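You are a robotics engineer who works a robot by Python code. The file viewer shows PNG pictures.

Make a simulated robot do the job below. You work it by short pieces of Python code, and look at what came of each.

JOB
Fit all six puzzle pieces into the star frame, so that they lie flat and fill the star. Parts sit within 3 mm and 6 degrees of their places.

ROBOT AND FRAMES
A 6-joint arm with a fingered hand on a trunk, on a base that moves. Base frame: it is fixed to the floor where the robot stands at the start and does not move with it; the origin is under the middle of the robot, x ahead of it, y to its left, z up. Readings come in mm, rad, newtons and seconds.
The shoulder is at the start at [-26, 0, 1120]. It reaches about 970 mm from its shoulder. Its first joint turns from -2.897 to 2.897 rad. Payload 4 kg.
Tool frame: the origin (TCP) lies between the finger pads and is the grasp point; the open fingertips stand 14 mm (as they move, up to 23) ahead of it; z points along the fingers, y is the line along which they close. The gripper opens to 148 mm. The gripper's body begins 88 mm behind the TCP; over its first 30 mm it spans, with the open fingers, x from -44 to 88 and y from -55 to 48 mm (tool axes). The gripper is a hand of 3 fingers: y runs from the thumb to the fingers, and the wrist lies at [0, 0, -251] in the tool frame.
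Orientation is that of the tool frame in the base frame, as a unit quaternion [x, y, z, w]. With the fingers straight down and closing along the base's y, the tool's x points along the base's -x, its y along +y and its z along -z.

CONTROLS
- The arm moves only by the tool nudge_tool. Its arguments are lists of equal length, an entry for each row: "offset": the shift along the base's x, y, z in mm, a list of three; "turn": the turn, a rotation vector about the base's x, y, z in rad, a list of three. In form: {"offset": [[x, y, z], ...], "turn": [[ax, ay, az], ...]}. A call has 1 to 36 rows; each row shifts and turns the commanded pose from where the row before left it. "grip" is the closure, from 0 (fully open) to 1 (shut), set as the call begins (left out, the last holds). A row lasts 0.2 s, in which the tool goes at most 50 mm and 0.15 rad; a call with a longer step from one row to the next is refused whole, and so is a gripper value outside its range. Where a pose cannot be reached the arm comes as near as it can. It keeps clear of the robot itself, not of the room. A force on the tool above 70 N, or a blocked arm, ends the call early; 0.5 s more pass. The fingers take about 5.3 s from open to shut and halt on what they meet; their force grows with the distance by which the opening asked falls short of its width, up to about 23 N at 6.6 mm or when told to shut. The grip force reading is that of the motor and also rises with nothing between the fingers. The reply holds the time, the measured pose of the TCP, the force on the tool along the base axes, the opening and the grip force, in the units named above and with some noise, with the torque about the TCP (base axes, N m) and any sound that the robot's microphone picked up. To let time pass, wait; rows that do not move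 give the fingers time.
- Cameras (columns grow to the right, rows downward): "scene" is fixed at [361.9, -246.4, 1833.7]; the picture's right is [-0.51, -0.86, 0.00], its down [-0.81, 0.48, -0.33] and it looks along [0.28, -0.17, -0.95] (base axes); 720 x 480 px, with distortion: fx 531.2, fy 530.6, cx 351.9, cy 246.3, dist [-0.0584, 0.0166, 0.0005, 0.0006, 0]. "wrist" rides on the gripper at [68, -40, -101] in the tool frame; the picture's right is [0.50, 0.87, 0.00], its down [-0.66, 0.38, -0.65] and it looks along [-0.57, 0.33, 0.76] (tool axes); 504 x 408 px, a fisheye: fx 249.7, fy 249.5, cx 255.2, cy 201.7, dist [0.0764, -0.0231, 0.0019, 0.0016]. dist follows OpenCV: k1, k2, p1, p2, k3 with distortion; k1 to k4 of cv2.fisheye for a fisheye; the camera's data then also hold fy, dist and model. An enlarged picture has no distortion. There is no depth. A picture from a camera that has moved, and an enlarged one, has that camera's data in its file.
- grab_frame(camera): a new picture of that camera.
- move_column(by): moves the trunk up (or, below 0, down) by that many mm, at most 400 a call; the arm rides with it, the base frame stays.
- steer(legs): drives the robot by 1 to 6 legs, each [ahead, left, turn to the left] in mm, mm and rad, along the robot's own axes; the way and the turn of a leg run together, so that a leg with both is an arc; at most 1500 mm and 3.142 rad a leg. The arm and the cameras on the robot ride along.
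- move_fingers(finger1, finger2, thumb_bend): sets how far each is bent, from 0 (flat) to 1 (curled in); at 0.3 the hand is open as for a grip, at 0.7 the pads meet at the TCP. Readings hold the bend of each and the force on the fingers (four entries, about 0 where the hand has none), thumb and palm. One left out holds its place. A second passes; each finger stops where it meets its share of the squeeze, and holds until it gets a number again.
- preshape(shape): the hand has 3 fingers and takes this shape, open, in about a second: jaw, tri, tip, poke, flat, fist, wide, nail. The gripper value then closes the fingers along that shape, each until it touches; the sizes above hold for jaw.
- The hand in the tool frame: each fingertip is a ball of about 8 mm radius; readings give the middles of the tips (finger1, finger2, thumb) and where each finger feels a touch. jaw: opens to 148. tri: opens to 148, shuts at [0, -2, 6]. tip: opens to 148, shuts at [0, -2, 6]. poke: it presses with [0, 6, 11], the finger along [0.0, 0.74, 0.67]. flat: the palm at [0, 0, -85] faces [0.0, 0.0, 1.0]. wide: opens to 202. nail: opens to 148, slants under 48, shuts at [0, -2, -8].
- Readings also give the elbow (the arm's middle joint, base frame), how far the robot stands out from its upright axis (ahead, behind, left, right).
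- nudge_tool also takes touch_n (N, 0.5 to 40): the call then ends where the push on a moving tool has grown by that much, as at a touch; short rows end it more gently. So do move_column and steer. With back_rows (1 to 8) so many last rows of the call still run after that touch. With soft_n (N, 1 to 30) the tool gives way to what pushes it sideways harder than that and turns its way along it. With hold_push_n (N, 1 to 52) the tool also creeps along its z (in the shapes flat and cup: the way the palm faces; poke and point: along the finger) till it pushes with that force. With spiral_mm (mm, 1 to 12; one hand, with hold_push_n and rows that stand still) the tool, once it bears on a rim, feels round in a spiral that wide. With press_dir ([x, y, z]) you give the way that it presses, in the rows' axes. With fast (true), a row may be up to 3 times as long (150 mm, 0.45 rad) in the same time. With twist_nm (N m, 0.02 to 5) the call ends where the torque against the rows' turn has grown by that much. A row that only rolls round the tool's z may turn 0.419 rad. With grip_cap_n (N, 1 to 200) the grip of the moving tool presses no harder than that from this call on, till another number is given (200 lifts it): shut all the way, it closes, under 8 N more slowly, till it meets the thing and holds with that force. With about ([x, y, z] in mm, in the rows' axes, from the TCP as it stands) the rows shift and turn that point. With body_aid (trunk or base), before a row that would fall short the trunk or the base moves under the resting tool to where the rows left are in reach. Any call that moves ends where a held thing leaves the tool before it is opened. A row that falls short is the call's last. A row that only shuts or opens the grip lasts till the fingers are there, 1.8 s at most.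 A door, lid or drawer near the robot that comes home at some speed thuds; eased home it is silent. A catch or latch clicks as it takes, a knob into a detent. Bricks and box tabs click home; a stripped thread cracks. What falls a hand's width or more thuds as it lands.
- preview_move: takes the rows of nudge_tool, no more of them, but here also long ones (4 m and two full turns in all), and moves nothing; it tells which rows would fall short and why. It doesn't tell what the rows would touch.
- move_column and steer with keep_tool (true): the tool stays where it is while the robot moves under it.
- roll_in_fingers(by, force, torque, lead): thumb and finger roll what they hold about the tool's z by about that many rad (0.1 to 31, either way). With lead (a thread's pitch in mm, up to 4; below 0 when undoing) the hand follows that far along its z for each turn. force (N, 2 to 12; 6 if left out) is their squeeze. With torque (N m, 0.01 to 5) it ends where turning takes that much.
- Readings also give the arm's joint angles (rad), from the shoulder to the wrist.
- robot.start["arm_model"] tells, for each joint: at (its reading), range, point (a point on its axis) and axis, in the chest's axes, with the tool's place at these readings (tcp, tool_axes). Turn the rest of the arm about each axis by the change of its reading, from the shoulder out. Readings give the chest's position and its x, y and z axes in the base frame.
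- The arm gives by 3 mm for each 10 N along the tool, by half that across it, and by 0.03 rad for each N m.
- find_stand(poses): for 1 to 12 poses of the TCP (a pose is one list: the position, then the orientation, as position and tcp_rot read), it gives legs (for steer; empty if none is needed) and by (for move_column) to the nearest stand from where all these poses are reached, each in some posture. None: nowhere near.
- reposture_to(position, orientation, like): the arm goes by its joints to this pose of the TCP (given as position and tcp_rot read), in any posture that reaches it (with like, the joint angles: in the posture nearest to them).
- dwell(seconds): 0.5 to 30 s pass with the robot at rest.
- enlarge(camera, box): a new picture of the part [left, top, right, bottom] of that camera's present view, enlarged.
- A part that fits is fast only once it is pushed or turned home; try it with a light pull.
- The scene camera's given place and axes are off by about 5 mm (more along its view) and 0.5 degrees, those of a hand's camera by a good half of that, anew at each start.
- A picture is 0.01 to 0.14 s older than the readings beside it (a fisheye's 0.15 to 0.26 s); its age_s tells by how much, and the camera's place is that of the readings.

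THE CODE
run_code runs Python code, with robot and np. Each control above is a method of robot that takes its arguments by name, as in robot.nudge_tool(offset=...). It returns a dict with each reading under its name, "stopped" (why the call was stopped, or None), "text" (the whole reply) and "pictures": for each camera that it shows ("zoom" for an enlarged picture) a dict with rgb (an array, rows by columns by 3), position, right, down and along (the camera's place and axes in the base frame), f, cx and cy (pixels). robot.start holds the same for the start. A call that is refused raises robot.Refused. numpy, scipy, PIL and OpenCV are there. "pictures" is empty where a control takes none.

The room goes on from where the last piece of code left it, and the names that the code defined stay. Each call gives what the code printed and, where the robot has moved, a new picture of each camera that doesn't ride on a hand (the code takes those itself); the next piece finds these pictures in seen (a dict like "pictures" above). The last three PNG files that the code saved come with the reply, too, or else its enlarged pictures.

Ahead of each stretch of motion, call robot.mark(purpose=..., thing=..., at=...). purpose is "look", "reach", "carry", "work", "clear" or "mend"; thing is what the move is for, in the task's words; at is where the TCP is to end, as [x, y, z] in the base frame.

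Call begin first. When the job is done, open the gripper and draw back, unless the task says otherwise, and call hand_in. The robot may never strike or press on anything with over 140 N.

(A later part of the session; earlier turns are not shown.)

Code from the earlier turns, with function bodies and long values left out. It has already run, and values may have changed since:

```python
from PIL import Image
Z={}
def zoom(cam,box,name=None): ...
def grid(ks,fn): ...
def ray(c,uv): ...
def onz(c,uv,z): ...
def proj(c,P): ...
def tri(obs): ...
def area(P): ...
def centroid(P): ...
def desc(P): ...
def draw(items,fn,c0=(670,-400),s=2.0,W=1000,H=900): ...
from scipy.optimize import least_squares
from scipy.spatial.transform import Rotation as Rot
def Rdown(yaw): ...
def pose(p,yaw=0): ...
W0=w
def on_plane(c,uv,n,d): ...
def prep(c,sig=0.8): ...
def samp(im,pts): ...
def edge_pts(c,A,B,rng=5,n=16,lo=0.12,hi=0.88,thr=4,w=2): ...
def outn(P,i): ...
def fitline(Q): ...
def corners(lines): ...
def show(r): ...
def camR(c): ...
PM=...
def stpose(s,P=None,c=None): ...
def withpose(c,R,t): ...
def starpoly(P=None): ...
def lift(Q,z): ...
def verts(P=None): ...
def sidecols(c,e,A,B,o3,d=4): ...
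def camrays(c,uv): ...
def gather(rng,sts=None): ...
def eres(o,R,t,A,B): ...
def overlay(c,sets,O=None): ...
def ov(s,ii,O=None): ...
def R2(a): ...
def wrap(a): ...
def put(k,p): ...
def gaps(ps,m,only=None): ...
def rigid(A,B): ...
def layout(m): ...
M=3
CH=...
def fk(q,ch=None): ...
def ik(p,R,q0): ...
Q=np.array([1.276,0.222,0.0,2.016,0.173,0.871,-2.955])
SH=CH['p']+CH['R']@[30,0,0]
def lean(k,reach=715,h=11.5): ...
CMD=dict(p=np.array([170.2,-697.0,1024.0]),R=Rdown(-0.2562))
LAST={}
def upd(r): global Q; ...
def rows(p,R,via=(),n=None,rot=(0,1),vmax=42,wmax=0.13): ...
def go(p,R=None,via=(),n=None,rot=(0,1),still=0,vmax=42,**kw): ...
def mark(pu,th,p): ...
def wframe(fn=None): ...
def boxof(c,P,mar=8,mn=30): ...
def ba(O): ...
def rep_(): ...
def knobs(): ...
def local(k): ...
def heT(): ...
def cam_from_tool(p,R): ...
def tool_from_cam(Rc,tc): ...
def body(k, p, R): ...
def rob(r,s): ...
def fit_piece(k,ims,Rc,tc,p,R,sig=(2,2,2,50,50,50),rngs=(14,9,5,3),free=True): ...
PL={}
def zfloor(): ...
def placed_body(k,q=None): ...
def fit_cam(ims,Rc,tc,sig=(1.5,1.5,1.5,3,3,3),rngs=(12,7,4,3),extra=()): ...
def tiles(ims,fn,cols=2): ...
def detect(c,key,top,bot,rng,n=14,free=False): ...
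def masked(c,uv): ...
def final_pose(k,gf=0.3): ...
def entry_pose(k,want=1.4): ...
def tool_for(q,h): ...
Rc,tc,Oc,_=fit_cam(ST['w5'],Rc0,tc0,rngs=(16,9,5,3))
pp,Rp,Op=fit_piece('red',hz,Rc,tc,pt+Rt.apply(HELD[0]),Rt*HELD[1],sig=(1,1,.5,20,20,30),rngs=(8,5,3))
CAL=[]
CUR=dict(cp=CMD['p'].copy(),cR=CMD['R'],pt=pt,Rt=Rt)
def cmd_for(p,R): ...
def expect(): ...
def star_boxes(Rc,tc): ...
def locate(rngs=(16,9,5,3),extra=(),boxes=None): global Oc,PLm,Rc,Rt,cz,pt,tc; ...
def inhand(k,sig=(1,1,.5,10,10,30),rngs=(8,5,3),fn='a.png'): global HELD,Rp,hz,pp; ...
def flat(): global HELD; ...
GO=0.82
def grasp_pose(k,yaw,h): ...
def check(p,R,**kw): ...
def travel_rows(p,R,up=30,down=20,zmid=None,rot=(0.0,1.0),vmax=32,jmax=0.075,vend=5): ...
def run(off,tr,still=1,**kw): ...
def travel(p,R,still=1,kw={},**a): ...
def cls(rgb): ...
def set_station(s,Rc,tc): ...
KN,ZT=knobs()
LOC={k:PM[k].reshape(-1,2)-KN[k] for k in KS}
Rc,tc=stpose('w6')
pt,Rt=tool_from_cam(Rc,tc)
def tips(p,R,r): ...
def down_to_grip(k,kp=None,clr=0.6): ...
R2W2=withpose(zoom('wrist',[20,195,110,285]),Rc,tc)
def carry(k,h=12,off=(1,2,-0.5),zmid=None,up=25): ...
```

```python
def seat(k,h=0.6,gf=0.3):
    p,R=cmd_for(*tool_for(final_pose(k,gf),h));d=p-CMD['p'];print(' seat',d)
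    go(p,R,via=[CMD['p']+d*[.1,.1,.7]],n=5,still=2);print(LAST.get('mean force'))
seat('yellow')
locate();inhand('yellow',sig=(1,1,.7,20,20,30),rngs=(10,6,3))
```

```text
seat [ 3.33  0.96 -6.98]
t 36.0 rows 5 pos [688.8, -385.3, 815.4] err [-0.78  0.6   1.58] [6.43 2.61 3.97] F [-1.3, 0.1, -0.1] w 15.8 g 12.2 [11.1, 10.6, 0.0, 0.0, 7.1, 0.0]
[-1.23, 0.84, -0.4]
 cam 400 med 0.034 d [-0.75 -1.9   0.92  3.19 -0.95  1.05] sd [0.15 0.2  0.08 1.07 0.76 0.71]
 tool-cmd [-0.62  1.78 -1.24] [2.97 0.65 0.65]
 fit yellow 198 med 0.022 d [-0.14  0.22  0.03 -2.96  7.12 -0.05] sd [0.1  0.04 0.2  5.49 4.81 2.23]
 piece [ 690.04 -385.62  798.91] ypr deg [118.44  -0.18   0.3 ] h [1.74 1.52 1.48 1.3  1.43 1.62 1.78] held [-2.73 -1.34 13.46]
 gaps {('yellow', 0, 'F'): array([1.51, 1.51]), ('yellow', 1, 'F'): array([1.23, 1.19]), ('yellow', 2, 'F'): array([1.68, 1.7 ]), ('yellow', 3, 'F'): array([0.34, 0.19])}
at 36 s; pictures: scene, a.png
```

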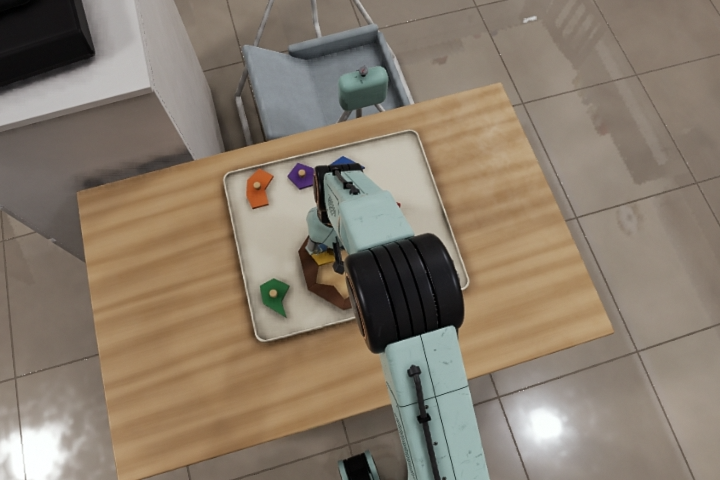

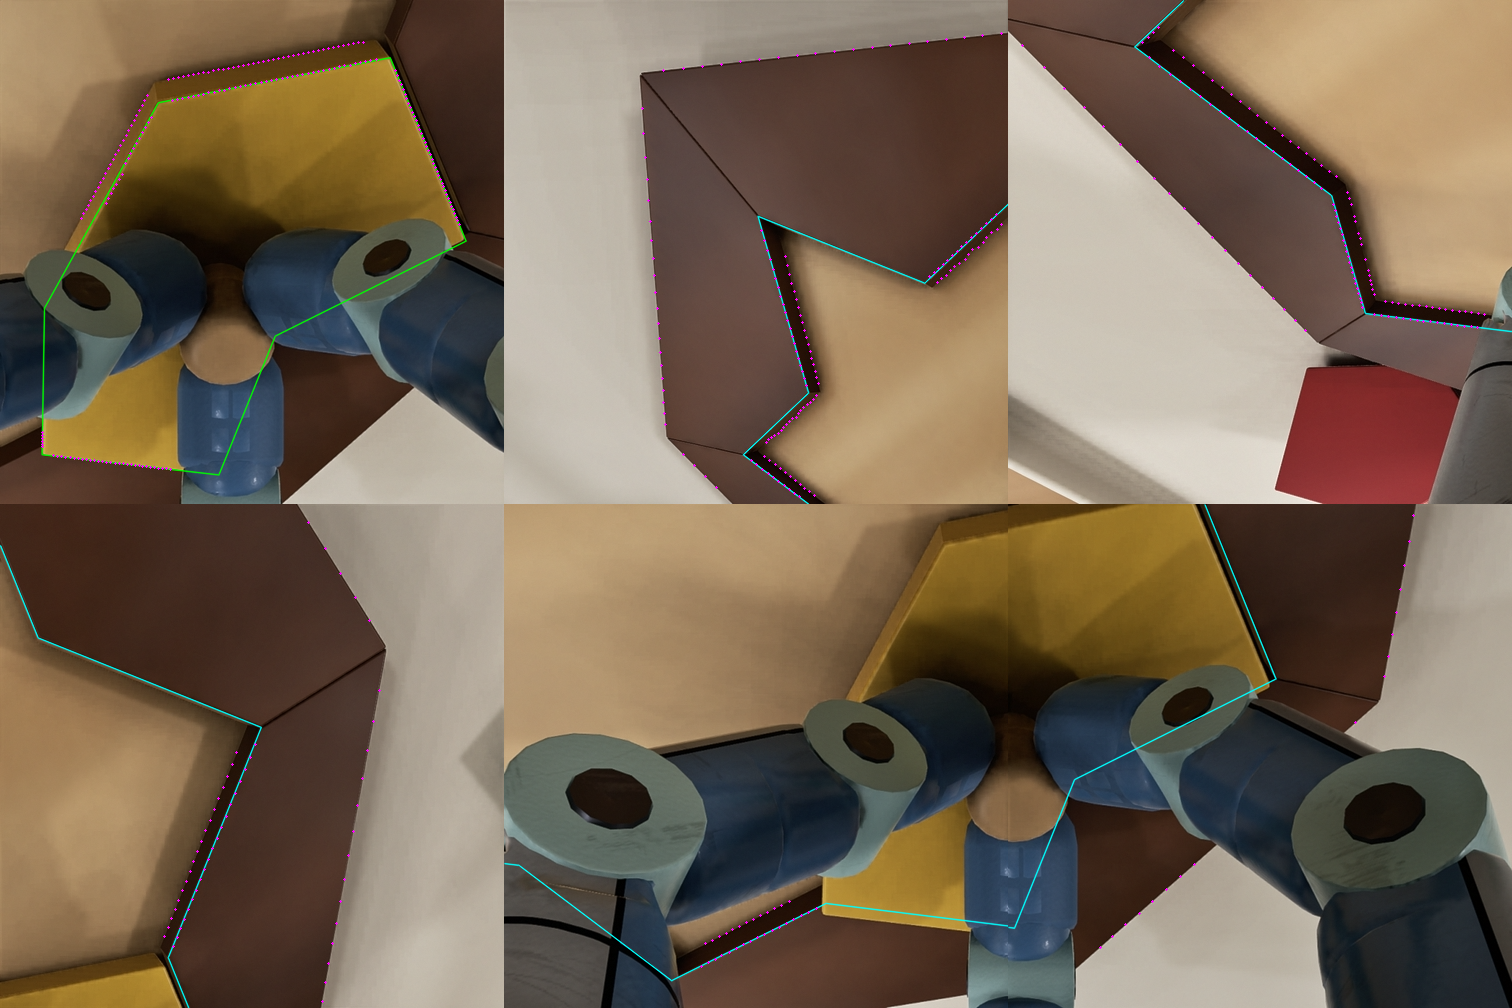

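```python
p,R=cmd_for(*tool_for(final_pose('yellow'),0.4));print(p-CMD['p'])
go(p-[0.3,0,0],R,n=2,still=2);print(LAST.get('mean force'))
locate();inhand('yellow',sig=(1,1,.7,20,20,30),rngs=(10,6,3))
```

```text
[ 0.67  1.22 -1.17]
t 36.9 rows 2 pos [688.3, -385.8, 813.2] err [-1.65 -1.12  0.56] [ 0.59  0.9  -0.06] F [-1.2, 0.0, 1.0] w 15.8 g 11.8 [11.0, 10.9, 0.1, 0.0, 7.1, 0.0]
[-0.64, -0.59, 1.58]
 cam 394 med 0.031 d [ 0.07  0.   -0.18 -2.93 -1.98  0.06] sd [0.15 0.2  0.09 1.11 0.76 0.73]
 tool-cmd [-0.35  1.48 -1.2 ] [ 0.04 -1.32  0.71]
 fit yellow 194 med 0.037 d [-0.05  0.05  0.    7.69  7.41  3.82] sd [0.1  0.04 0.21 5.94 5.27 2.36]
 piece [ 690.75 -384.69  797.79] ypr deg [118.61  -0.39   0.14] h [0.77 0.6  0.4  0.14 0.13 0.37 0.66] held [-2.66 -1.34 13.46]
 gaps {('yellow', 0, 'F'): array([0.7, 0.6]), ('yellow', 1, 'F'): array([0.53, 0.39]), ('yellow', 2, 'F'): array([0.46, 0.38]), ('yellow', 3, 'F'): array([0.42, 0.16])}
at 37 s; pictures: scene, a.png
```

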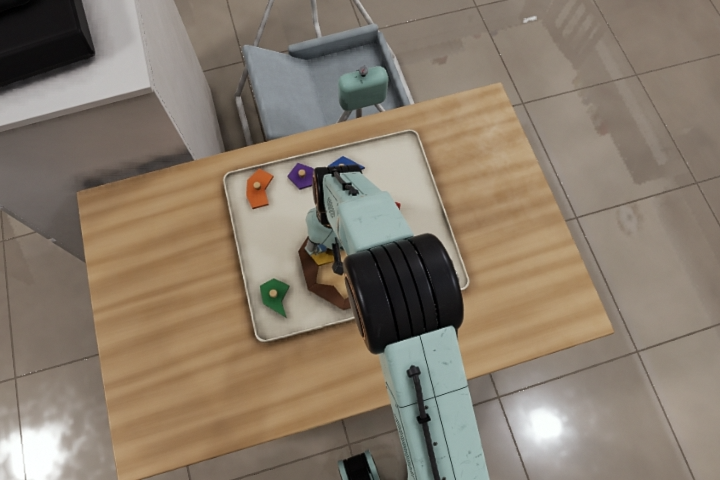

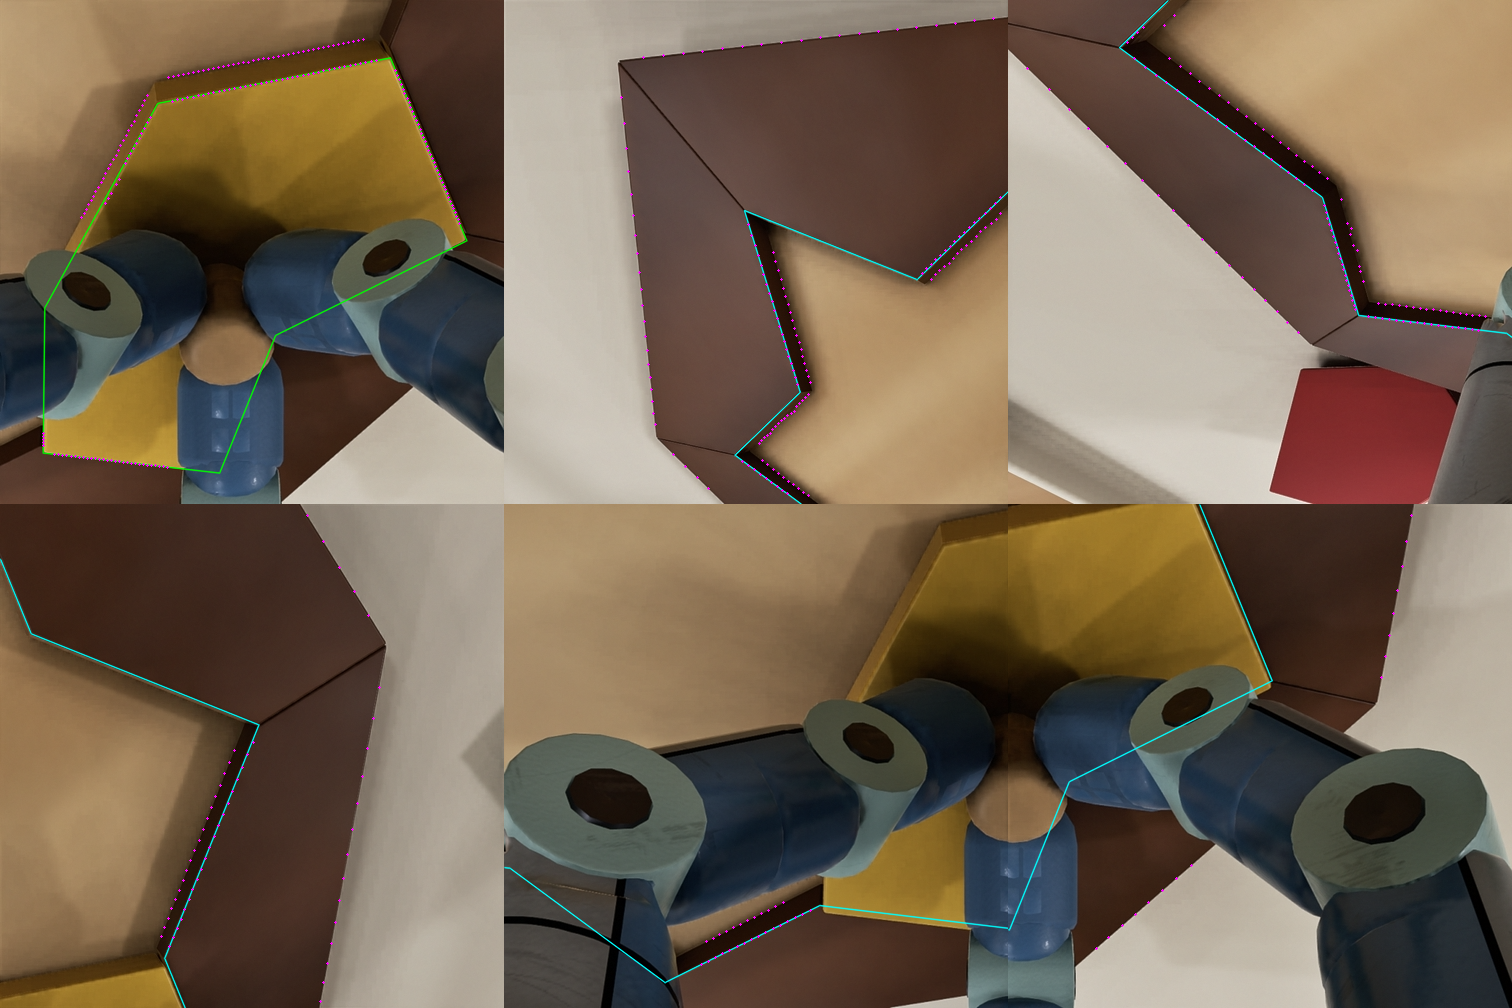

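```python
def release(k):
    PL[k]=np.r_[pp[:2],Rp.as_euler('ZYX')[0]]
    dz=np.array([0,0.4,0.8,1.0,1.5,3,5,6,6,4]);mark('clear',k+' puzzle piece',CMD['p']+[0,0,dz.sum()])
    run(np.outer(dz,[0,0,1]),np.zeros((len(dz),3)),still=0,grip=GO)
def placed_report(fn='a.png'):
    PL.update(PLm);print(PL);print(gaps(PL,M))
    V=verts();sets=[(V['in',1],(0,255,255))]+[(placed_body(j)[0],(255,255,255)) for j in PL]
    tiles([overlay(withpose(c,Rc,tc),sets,[o for o in Oc if o['im']==i]) for i,c in sorted(enumerate(cz),key=lambda a:-sum(len(o['uv']) for o in Oc if o['im']==a[0]))[:6]],fn,3)
release('yellow')
wframe('b.png');locate();placed_report()
```

```text
t 39.9 rows 10 pos [689.2, -383.7, 840.6] err [-0.75  0.98  0.26] F [-0.3, -0.9, -0.8] w 26.1 g 0.0 [0.0, 0.0, 0.1, 0.0, 0.0, 0.0]
 cam 393 med 0.031 d [ 0.17  0.31 -4.49 -0.   -0.74  0.65  0.22  0.03 -0.73] sd [0.17 0.23 0.1  1.22 0.8  0.74]
 tool-cmd [-0.09  1.84 -5.63] [ 0.04 -2.06  1.36]
{'yellow': array([ 690.97, -384.66,    2.07])}
{('yellow', 0, 'F'): array([0.72, 0.64]), ('yellow', 1, 'F'): array([0.24, 0.12]), ('yellow', 2, 'F'): array([0.31, 0.25]), ('yellow', 3, 'F'): array([ 0.2 , -0.03])}
at 40 s; pictures: scene, b.png, a.png
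```

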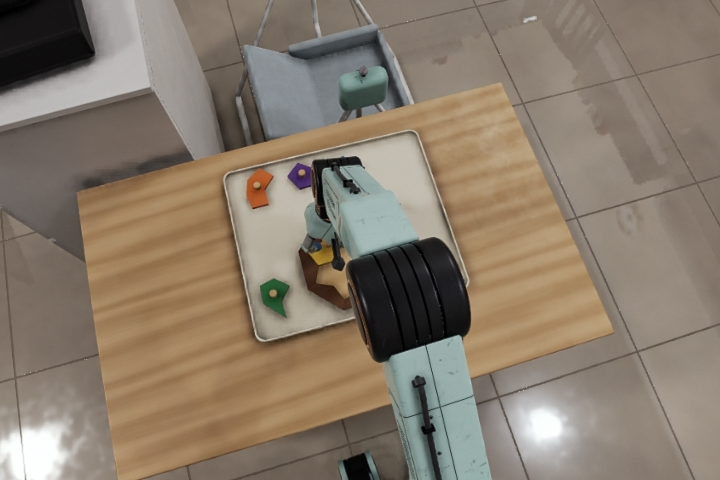

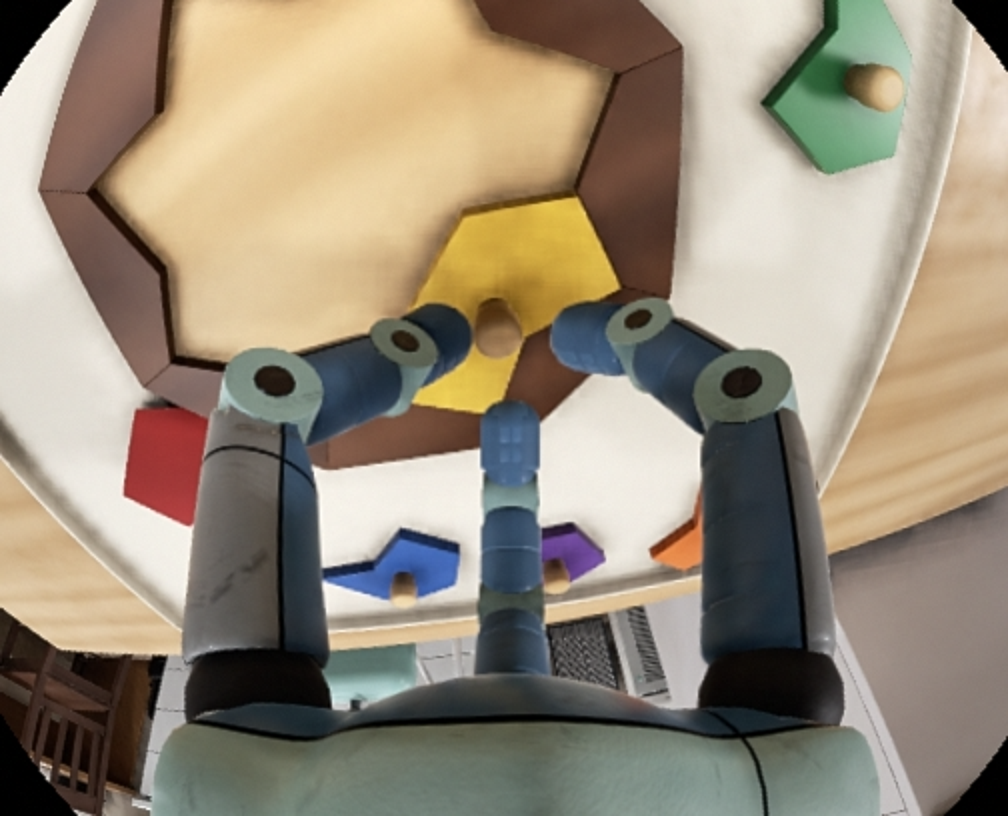

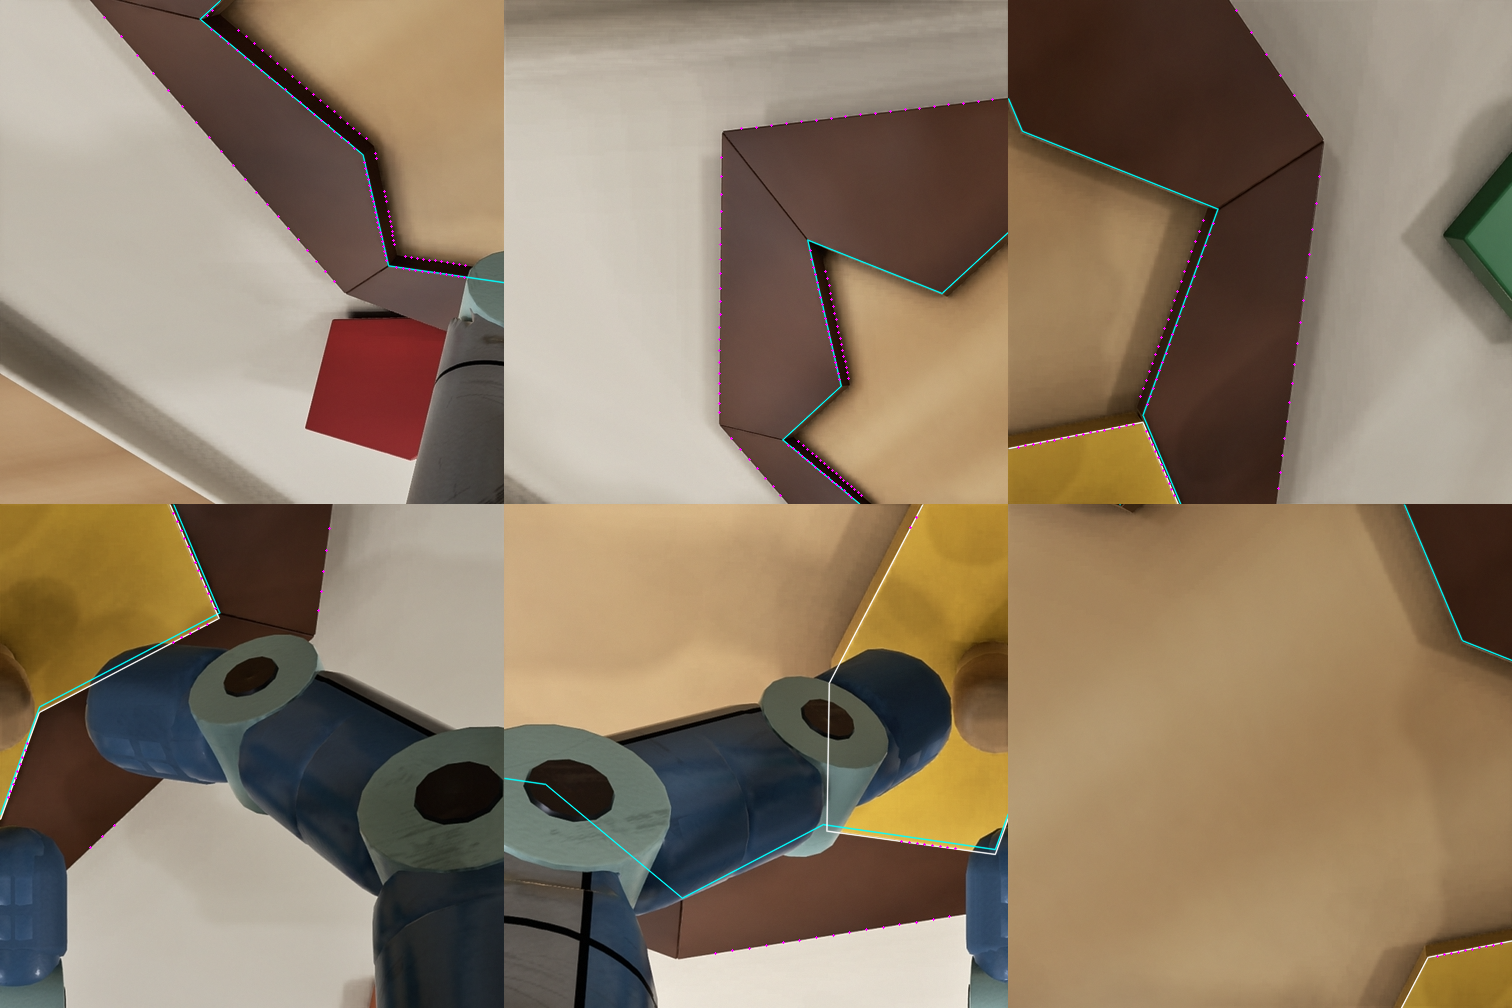

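```python
CAL.pop();CUR['pt']=CUR['pt']+[0,0,4.4]
cS=withpose(Z['r2'],*stpose('S'))
# flat face corners in the scene zoom, and both faces in the wrist zoom
bS=[(218,239),(338,152),(475,194),(448,334)];tS_=[(216,228),(337,144),(471,180)]
bW=[(17,131),(224,275),(387,345)];tW=[(70,96),(266,235),(419,312)]
res=[]
for i0 in range(5):
    idx=[(i0-j)%5 for j in range(4)]
    def f(x):
        t,b=body('red',x[:3],Rot.from_rotvec(x[3:]))
        return np.concatenate([(proj(cS,b[idx])-bS).ravel(),(proj(cS,t[idx[:3]])-tS_).ravel(),(proj(R2W2,b[idx[:3]])-bW).ravel(),(proj(R2W2,t[idx[:3]])-tW).ravel()])
    A=lift(LOC['red'],0)[idx];B=onz(cS,bS,800);R0=Rot.align_vectors(B-B.mean(0),A-A.mean(0))[0]
    s=least_squares(f,np.r_[B.mean(0),R0.as_rotvec()]);res.append((s.cost,s.x,idx));print(idx,s.cost)
_,x,idx=min(res,key=lambda a:a[0]);rp,rR=x[:3],Rot.from_rotvec(x[3:]);t,b=body('red',rp,rR);m=rR.apply([0,0,1])
print(rp,m,np.degrees(np.arccos(-m[2])),np.degrees(np.arctan2(m[1],m[0])));print(t,b,PM['z'])
u=np.r_[m[:2],0];u/=np.linalg.norm(u);lat=np.cross([0,0,1],u);lo=np.argsort(t[:,2])[:2];piv=t[lo].mean(0);piv=piv+lat*((rp-piv)@lat);dd=np.cross(m,lat);dd*=np.sign(dd[2])
print('pivot',piv,'knob s',(rp-piv)@dd);print(np.c_[(t-piv)@dd,(t-piv)@lat])
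print('frame',np.c_[(verts()['out',1]-piv)@u,(verts()['out',1]-piv)@lat],np.linalg.norm(piv[:2]-SH[:2]),np.degrees(np.arctan2(*(piv[:2]-SH[:2])[::-1])))
```

```text
[0, 4, 3, 2] 5737.546675016224
[1, 0, 4, 3] 392.7803299627993
[2, 1, 0, 4] 1677.6396261001662
[3, 2, 1, 0] 3313.2432780522595
[4, 3, 2, 1] 31.093611673655687
[ 696.38 -529.73  799.11] [ 0.63 -0.3  -0.71] 44.75107711530613 -25.625271730924293
[[ 687.96 -508.82  782.62]
 [ 671.98 -542.57  782.81]
 [ 692.41 -560.2   808.62]
 [ 714.59 -534.35  817.36]
 [ 715.67 -501.07  804.07]] [[ 683.06 -506.47  788.11]
 [ 667.08 -540.22  788.29]
 [ 687.5  -557.85  814.11]
 [ 709.68 -532.    822.85]
 [ 710.77 -498.72  809.55]] [782.74   7.72  12.76   5.88]
pivot [ 681.47 -522.58  782.71] knob s 23.290652939900472
[[ -0.13  15.21]
 [  0.13 -22.13]
 [ 36.8  -29.19]
 [ 49.22   3.71]
 [ 30.33  34.18]]
frame [[  25.08   60.91]
 [ -22.65   -6.95]
 [-104.38  -21.18]
 [-172.24   26.55]
 [-186.47  108.28]
 [-138.74  176.14]
 [ -57.01  190.37]
 [  10.85  142.65]] 600.6600168662104 -24.0258104343261
at 40 s; pictures: none, as the robot has not moved
```

```python
ez=np.array([0,0,1.]);tau=np.radians(17)
Rf=Rot.from_rotvec(lat*tau)*Rdown(np.arctan2(u[1],u[0])-np.pi/2);print(Rf.apply([0,1,0]),Rf.apply([0,0,1]),u)
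def UZ(a,z,l=0.5): return piv+u*a+ez*z+lat*l
def tcp_from_fingers(P,r,R): return P-R.apply([0,r/2,6.5])
def onplate(s,o,al): al=np.radians(al);return UZ(s*np.cos(al)+o*np.sin(al),s*np.sin(al)-o*np.cos(al))
p_top=tcp_from_fingers(UZ(42,46),24,Rf);p_mid=tcp_from_fingers(UZ(42,25),24,Rf);p_in=tcp_from_fingers(onplate(34,12,44.75),24,Rf);p_up=tcp_from_fingers(onplate(34.5,8.5,73),16,Rf)
def tiprep(p,R,r):
    t_=tips(p,R,r);print(np.c_[(t_-piv)@dd,(t_-piv)@lat,(t_-piv)@m,t_[:,2]-piv[2]].round(1).tolist())
for p_ in (p_top,p_mid,p_in): tiprep(p_,Rf,24);print(ik(p_,Rf,Q))
off_=np.array([1,2.5,-0.8])
mark('mend','red puzzle piece',p_in-off_)
travel(p_top-off_,Rf,up=6,down=14,zmid=872,still=2,kw=dict(grip=1-32/148))
CUR.update(cp=CMD['p'].copy(),cR=CMD['R'],pt=p_top,Rt=Rf)
wframe('b.png');locate(rngs=(26,16,9,5,3));tiprep(pt,Rt,24);print(LAST['fingertips'])
c=withpose(zoom('wrist',[170,90,340,240]),Rc,tc);Image.fromarray(overlay(c,[(x,(0,255,0)) for x in body('red',rp,rR)])).resize((1008,1008),Image.BICUBIC).save('a.png')
```

```text
[ 0.86 -0.41 -0.29] [-0.26  0.13 -0.96] [ 0.9  -0.43  0.  ]
[[62.7, 21.3, -3.3, 46.5], [62.7, -20.3, -3.3, 46.5], [45.6, 0.5, -35.0, 57.0]]
(array([0.17, 1.19, 0.  , 0.64, 0.03, 1.48, 0.02]), np.float64(2.833949003158711e-06))
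[[47.9, 21.3, 11.6, 25.5], [47.9, -20.3, 11.6, 25.5], [30.8, 0.5, -20.1, 36.0]]
(array([0.17, 1.23, 0.  , 0.62, 0.03, 1.46, 0.02]), np.float64(3.0253712604300003e-06))
[[34.4, 21.3, 11.8, 15.9], [34.4, -20.3, 11.8, 15.9], [17.4, 0.5, -19.9, 26.4]]
(array([ 0.17,  1.19, -0.  ,  0.72,  0.03,  1.39,  0.01]), np.float64(2.2426786646981252e-06))
t 43.8 rows 19 pos [708.3, -538.6, 838.4] err [-1.62  0.05 -0.84] F [-0.14, -0.24, 0.19] w 31.8 g 0.1 [0.1, 0.0, 0.0, 0.1, 0.0, 0.0]
 cam 335 med 0.023 d [-0.2  -0.47 -0.94  3.03 -0.4   0.94  0.    0.    0.  ] sd [0.18 0.16 0.23 0.86 1.3  0.58]
 tool-cmd [ 0.91  2.35 -1.95] [ 3.03 -0.4   0.94]
[[61.8, 21.1, -2.6, 45.4], [61.8, -20.4, -2.5, 45.3], [44.8, 0.3, -34.3, 55.9]]
[[20.8, 12.3, 5.3], [-19.5, 12.4, 5.9], [-0.2, -23.8, 5.9]]
at 44 s; pictures: scene, b.png, a.png
```

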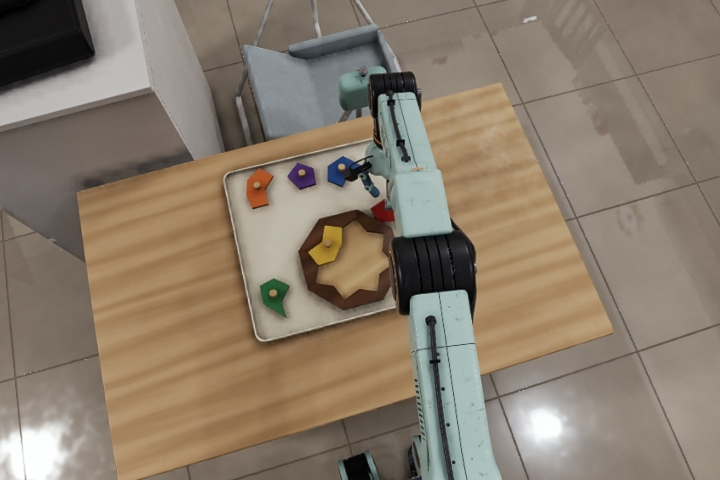

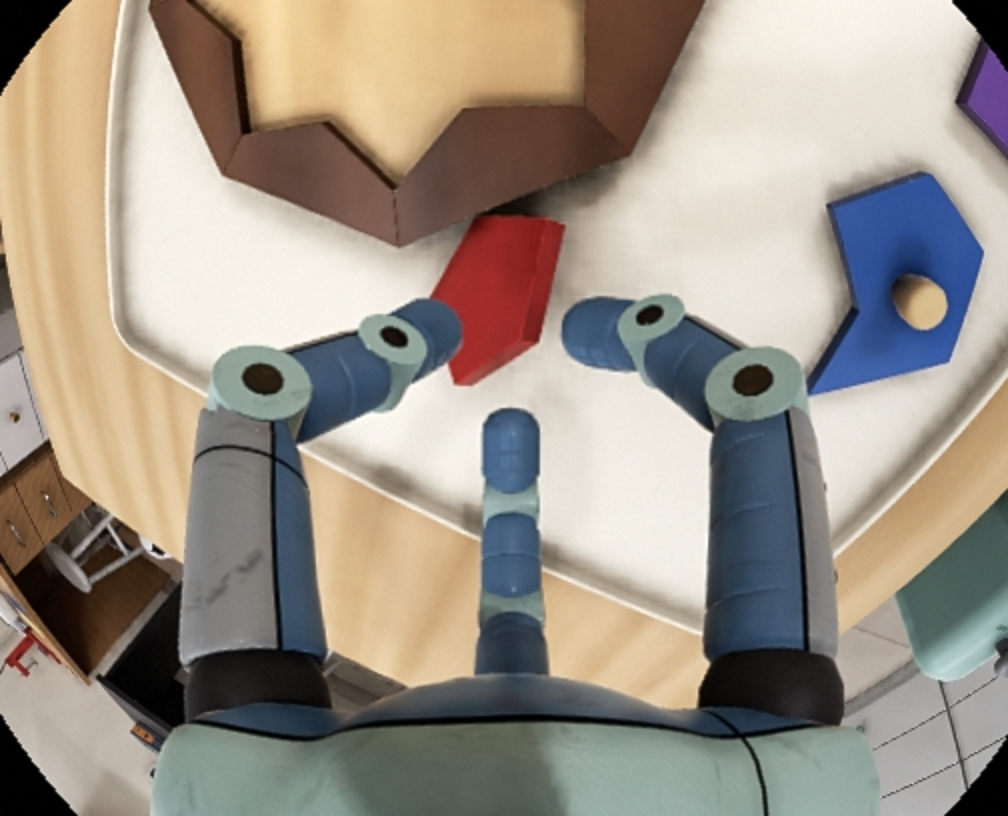

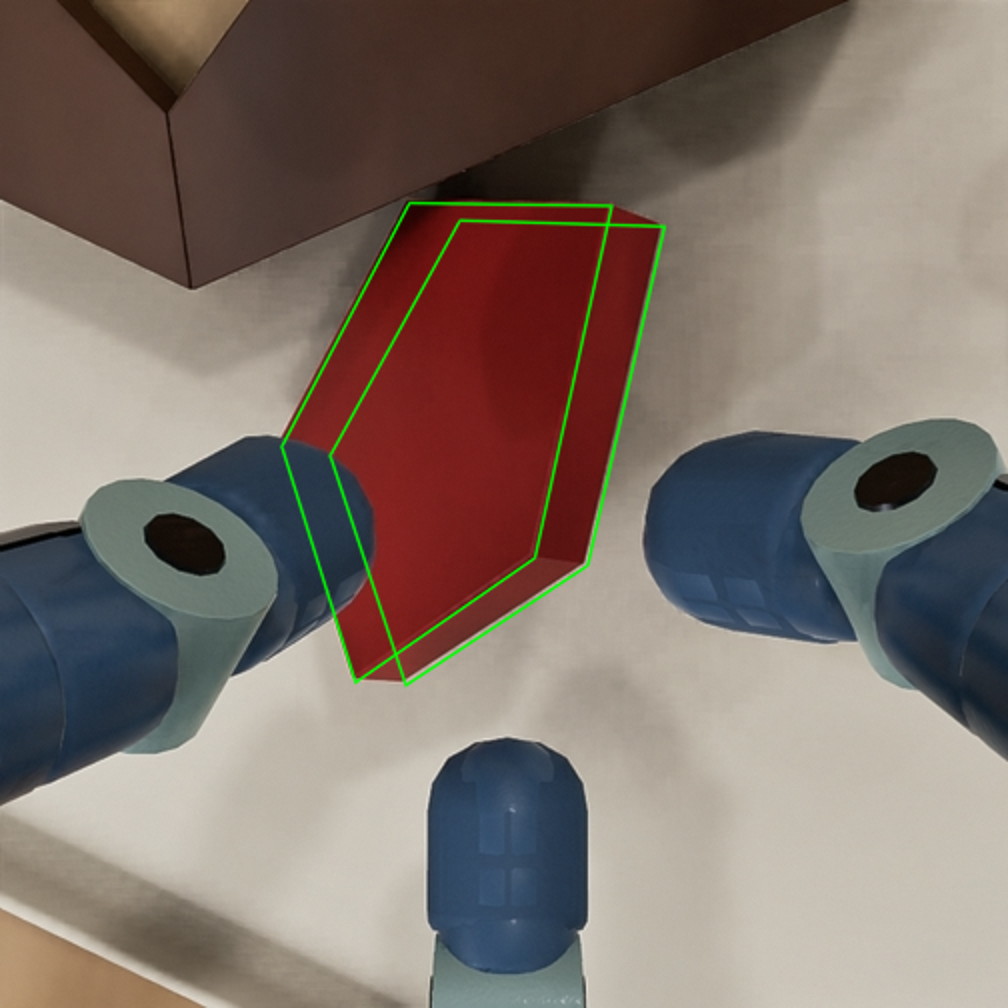

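```python
def poly_move(pts,step=4,still=2,**kw):
    P=np.array([CMD['p'],*pts]);s=np.r_[0,np.cumsum(np.linalg.norm(np.diff(P,axis=0),axis=1))];tt=np.linspace(0,s[-1],int(np.ceil(s[-1]/step))+1)
    off=np.diff(np.stack([np.interp(tt,s,P[:,i]) for i in range(3)],1),axis=0);return run(off,0*off,still=still,**kw)
poly_move([cmd_for(p_mid,Rf)[0],cmd_for(p_in,Rf)[0]])
locate();tiprep(pt,Rt,24)
c=withpose(zoom('wrist',[170,90,340,240]),Rc,tc);Image.fromarray(overlay(c,[(x,(0,255,0)) for x in body('red',rp,rR)])).resize((1008,1008),Image.BICUBIC).save('a.png')
```

```text
t 46.2 rows 11 pos [700.3, -533.9, 809.1] err [-1.23  0.53 -0.71] F [-0.03, 0.59, -0.49] w 31.8 g 0.2 [0.0, 0.0, 0.1, 0.0, 0.0, 0.0]
 cam 271 med 0.023 d [-0.13  0.3  -0.16 -0.49 -0.06  0.73  0.    0.    0.  ] sd [0.15 0.19 0.2  1.05 1.27 0.96]
 tool-cmd [ 0.84  2.58 -2.08] [ 2.54 -0.45  1.67]
[[34.2, 21.5, 11.7, 15.8], [34.2, -20.1, 11.8, 15.7], [17.2, 0.6, -20.0, 26.3]]
at 46 s; pictures: scene, a.png
```

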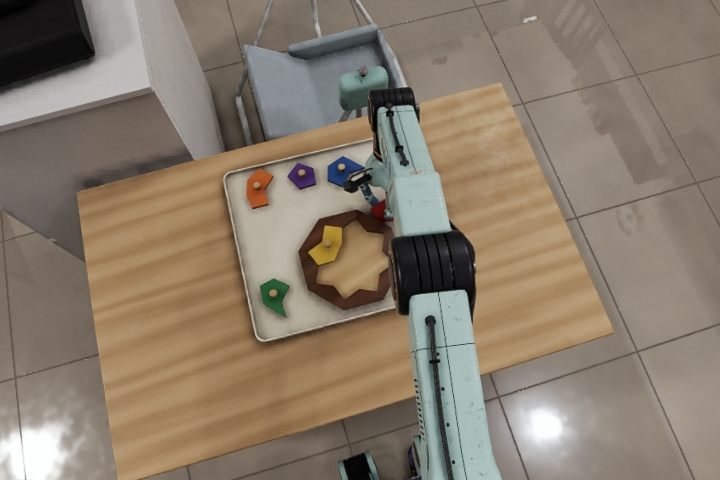

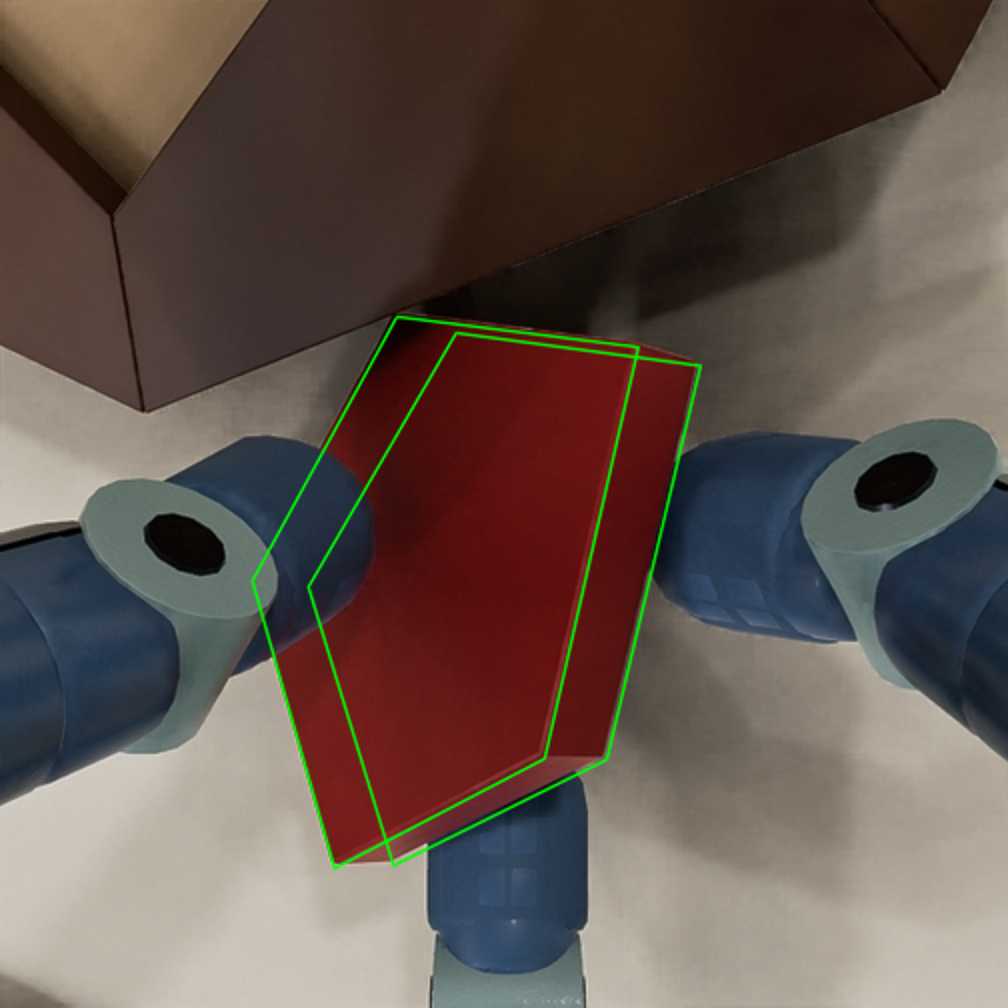

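```python
poly_move([cmd_for(p_up,Rf)[0]],step=3,still=1)
c1=zoom('wrist',[170,90,340,240])
go(CMD['p'],grip=1.0,grip_cap_n=8);print(LAST['text'])
locate();tiprep(pt,Rt,16)
Rr_=Rot.from_rotvec(-lat*np.radians(73-44.75));rp2=piv+Rr_.apply(rp-piv);rR2=Rr_*rR
c=withpose(zoom('wrist',[170,90,340,240]),Rc,tc);Image.fromarray(np.hstack([c1['rgb'],overlay(c,[(x,(0,255,0)) for x in body('red',rp2,rR2)])])).resize((1512,756),Image.BICUBIC).save('a.png')
```

```text
t 47.9 rows 7 pos [691.8, -529.3, 823.0] err [-0.28  0.79 -0.85] F [0.6, -0.5, -0.1] w 31.8 g 0.0 [0.1, 0.0, 0.0, 0.1, 0.1, 0.0]
t 49.7 rows 1 pos [692.1, -529.7, 823.0] err [ 0.02  0.39 -0.85] [ 2.91 -4.97  1.29] F [1.3, -1.2, 0.4] w 8.5 g 5.8 [6.7, 6.6, 0.0, 0.0, 5.5, 0.0]
time_s: 49.7
position: [692.1, -529.7, 823.0]
tcp_rot: [0.837, 0.528, -0.076, -0.125]
contact_force: [1.3, -1.2, 0.4]
mean force: [0.24, -0.28, 0.23]
wrist_torque: [-0.02, 0.0, 0.0]
grip_width: 8.5
grasp_force: 5.8
shape: tri
bend: [0.7, 0.68, 0.67]
finger forces: [6.7, 6.6, 0.0, 0.0, 5.5, 0.0]
fingertips: [[7.0, 6.1, 5.8], [-10.6, 5.4, 6.1], [0.0, -14.6, 6.1]]
touch: [[5.8, 4.3, 8.8], [-8.0, 5.5, 11.2], [0.5, -7.8, 6.9]]
joint angles: [0.173, 1.122, 0.0, 0.824, 0.031, 1.354, 0.003]
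elbow: [466.6, -426.2, 1199.6]
joints allow a turn about the tool's z of: [2.967, -2.967]
trunk travel left (down, up): [-270.0, 47.0]
robot x, y, heading: [156.4, -284.0, -0.261]
stands out: [707.0, 281.0, 362.0, 260.0]
chest position: [102.5, -269.1, 1125.0]
chest axes: [[0.9583, -0.2507, -0.1372], [0.2531, 0.9674, 0.0001], [0.1327, -0.0348, 0.9905]]
stops so far: 1
 cam 331 med 0.021 d [ 0.42  0.01 -0.3  -0.21 -0.62 -0.32 -0.09  0.16 -0.29] sd [0.17 0.2  0.18 0.96 1.21 0.85]
 tool-cmd [ 1.31  2.57 -2.38] [ 2.33 -1.07  1.35]
[[35.0, 14.6, -8.6, 30.7], [34.9, -13.1, -8.5, 30.6], [23.6, 0.7, -29.7, 37.7]]
at 50 s; pictures: scene, a.png
```

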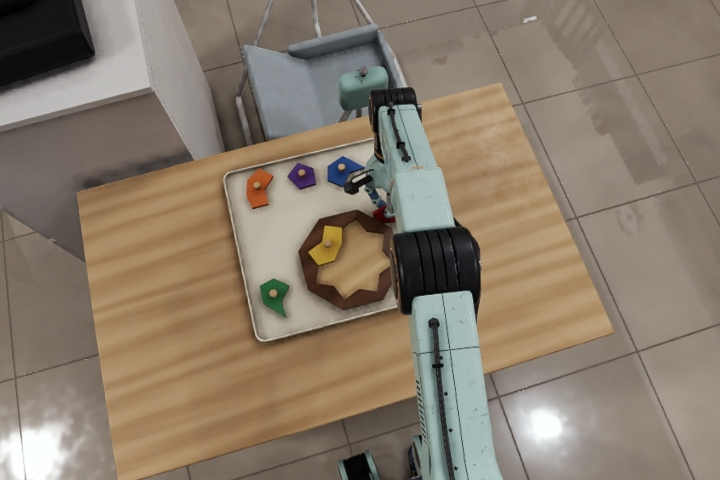

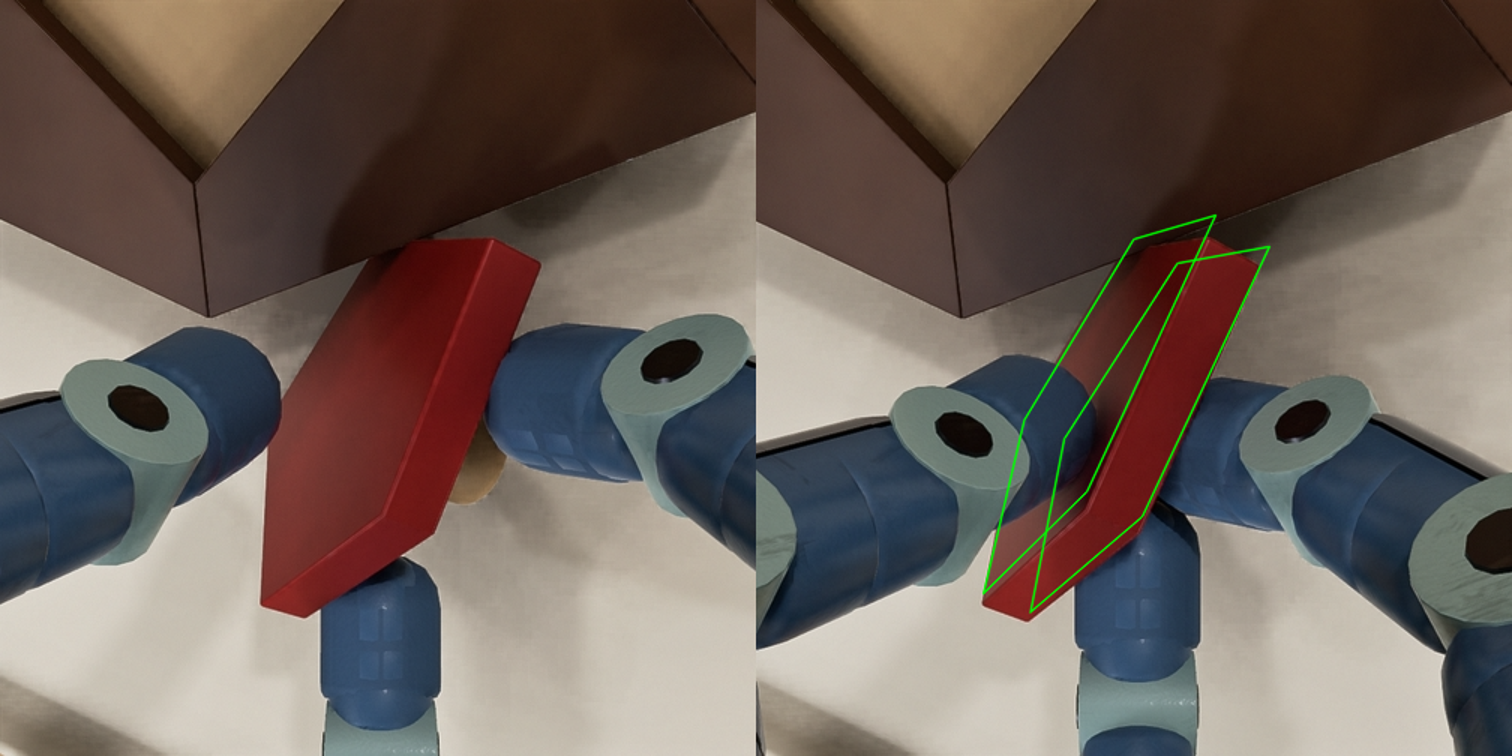

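```python
def fit_clicks(c,bW,tW,p0,R0,floor=False):
    def f(x):
        t,b=body('red',p0+x[:3],Rot.from_rotvec(x[3:])*R0)
        return np.concatenate([(proj(c,b[list(bW)])-list(bW.values())).ravel(),(proj(c,t[list(tW)])-list(tW.values())).ravel(),x[:3]/5,x[3:]/.2])
    s=least_squares(f,np.zeros(6));print(s.cost,s.x);return p0+s.x[:3],Rot.from_rotvec(s.x[3:])*R0
pp,Rp=fit_clicks(c,{4:(302.7,158.7),3:(222,338),2:(150.7,402.7)},{4:(336,177.3),3:(252.7,353.3),2:(182,414)},rp2,rR2)
HELD=(Rt.inv().apply(pp-pt),Rt.inv()*Rp);tb=body('red',*HELD);print(HELD[0],HELD[1].apply(ez),tb[1],body('red',pp,Rp)[0])
CH['p']=np.array(LAST['chest position'])
def lay_pose(phi,tilt,cxy,gap=1.5):
    f_=np.array([np.cos(phi),np.sin(phi),0]);l_=np.cross(ez,f_);R=Rot.from_rotvec(-l_*tilt)*Rdown(phi-np.pi/2)
    b=R.apply(body('red',*HELD)[1]);p=np.r_[cxy,0]+f_*23-b[:2].mean(0);p[2]=PM['z'][0]+gap-b[:,2].min();return p,R
for ph in (10,30,50,64):
    p,R=lay_pose(np.radians(ph),np.radians(42),[725,-572])
    off,tr=travel_rows(p,R,up=20,down=15,zmid=860);q=Q.copy();P_=CMD['p'].copy();R_=CMD['R'];qs=[]
    for a,b in zip(off,tr): P_=P_+a;R_=Rot.from_rotvec(b)*R_;q,e=ik(P_,R_,q);qs.append(q)
    qs=np.array(qs);print(ph,len(off),p,qs[-1],qs[:,5].min(),np.abs(np.diff(qs,axis=0)).max(0))
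    print('   heights',(p+R.apply([[0,-14.6,6],[0,-33,-10],[0,-54,-35],[68,-40,-101],[0,-55,-88]]))[:,2]-PM['z'][0])
# thumb hubs in the tool frame, from the picture (side face at x=+9 and +11)
Rh,th_=heT();ct=dict(W0);ct.update(right=Rh[:,0],down=Rh[:,1],along=Rh[:,2],position=th_)
print(on_plane(ct,[(432/2,351/2),(403/2,340/2)],[1,0,0],9.5),on_plane(ct,[(304/2,387/2),(272/2,380/2),(256/2,395/2),(296/2,355/2)],[1,0,0],10.5))
```

```text
8.317402895963067 [-0.89 -3.31 -1.84  0.    0.02 -0.  ]
[-4.11  0.14 19.11] [-0.01  1.    0.02] [[ 10.97  -7.89  42.51]
 [-26.36  -8.1   41.96]
 [-33.15  -7.53   5.25]
 [ -0.15  -7.13  -6.91]
 [ 30.18  -7.27  12.21]] [[ 686.75 -512.12  780.77]
 [ 670.61 -545.79  781.27]
 [ 677.83 -556.86  816.19]
 [ 695.6  -528.82  827.79]
 [ 703.53 -498.94  809.62]]
10 33 [ 724.33 -564.3   821.12] [ 0.37  0.87 -0.    1.65  1.7   0.55 -2.35] 0.4282573304856029 [0.01 0.04 0.   0.07 0.07 0.07 0.11]
   heights [24.15 23.73 28.25 86.67 66.97]
30 25 [ 721.74 -564.99  821.12] [ 0.43  0.95  0.    1.44  1.25  0.78 -2.21] 0.6522690978214496 [0.02 0.04 0.   0.07 0.07 0.07 0.13]
   heights [24.15 23.73 28.25 86.67 66.97]
50 20 [ 719.54 -566.53  821.12] [ 0.45  1.08  0.    1.14  0.95  1.06 -2.18] 0.8585117959478957 [0.02 0.05 0.   0.07 0.07 0.07 0.17]
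   heights [24.15 23.73 28.25 86.67 66.97]
64 20 [ 718.38 -568.01  821.12] [ 0.45  1.2   0.    0.85  0.8   1.3  -2.19] 0.9859578111222105 [0.02 0.05 0.   0.07 0.07 0.07 0.17]
   heights [24.15 23.73 28.25 86.67 66.97]
[[  9.5  -25.25 -17.15]
 [  9.5  -31.97 -17.8 ]] [[ 10.5  -46.07 -43.33]
 [ 10.5  -51.35 -44.71]
 [ 10.5  -52.43 -49.17]
 [ 10.5  -49.82 -36.67]]
at 50 s; pictures: none, as the robot has not moved
```

```python
phi=np.radians(50);p,R=lay_pose(phi,np.radians(50),[730,-566],gap=6);off_=np.array([1,2.5,-1.5])
mark('mend','red puzzle piece',p-off_-[0,0,5])
travel(p-off_,R,up=20,down=15,zmid=862,still=2)
CUR.update(cp=CMD['p'].copy(),cR=CMD['R'],pt=p,Rt=R)
wframe('b.png');locate(rngs=(26,16,9,5,3))
pp,Rp=pt+Rt.apply(HELD[0]),Rt*HELD[1];print(body('red',pp,Rp)[1][:,2]-PM['z'][0],LAST['fingertips'])
c=withpose(zoom('wrist',[170,90,340,240]),Rc,tc);Image.fromarray(overlay(c,[(x,(0,255,0)) for x in body('red',pp,Rp)])).resize((1008,1008),Image.BICUBIC).save('a.png')
```

```text
t 54.8 rows 25 pos [720.5, -567.0, 824.8] err [ 0.11 -0.22  1.18] F [0.32, -0.35, -0.39] w 9.6 g 5.7 [5.5, 4.6, 0.0, 0.0, 7.3, 0.0]
 cam 275 med 0.053 d [-0.44 -2.07 -0.71  2.95  0.64  0.21 -0.18  0.04 -3.02] sd [0.19 0.24 0.22 0.7  0.62 1.01]
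 tool-cmd [ 0.53  0.56 -2.18] [2.95 0.64 0.21]
[ 5.39  5.5  29.47 37.65 25.35] [[6.4, 4.5, 5.0], [-8.8, 4.8, 5.9], [0.0, -14.6, 6.1]]
at 55 s; pictures: scene, b.png, a.png
```

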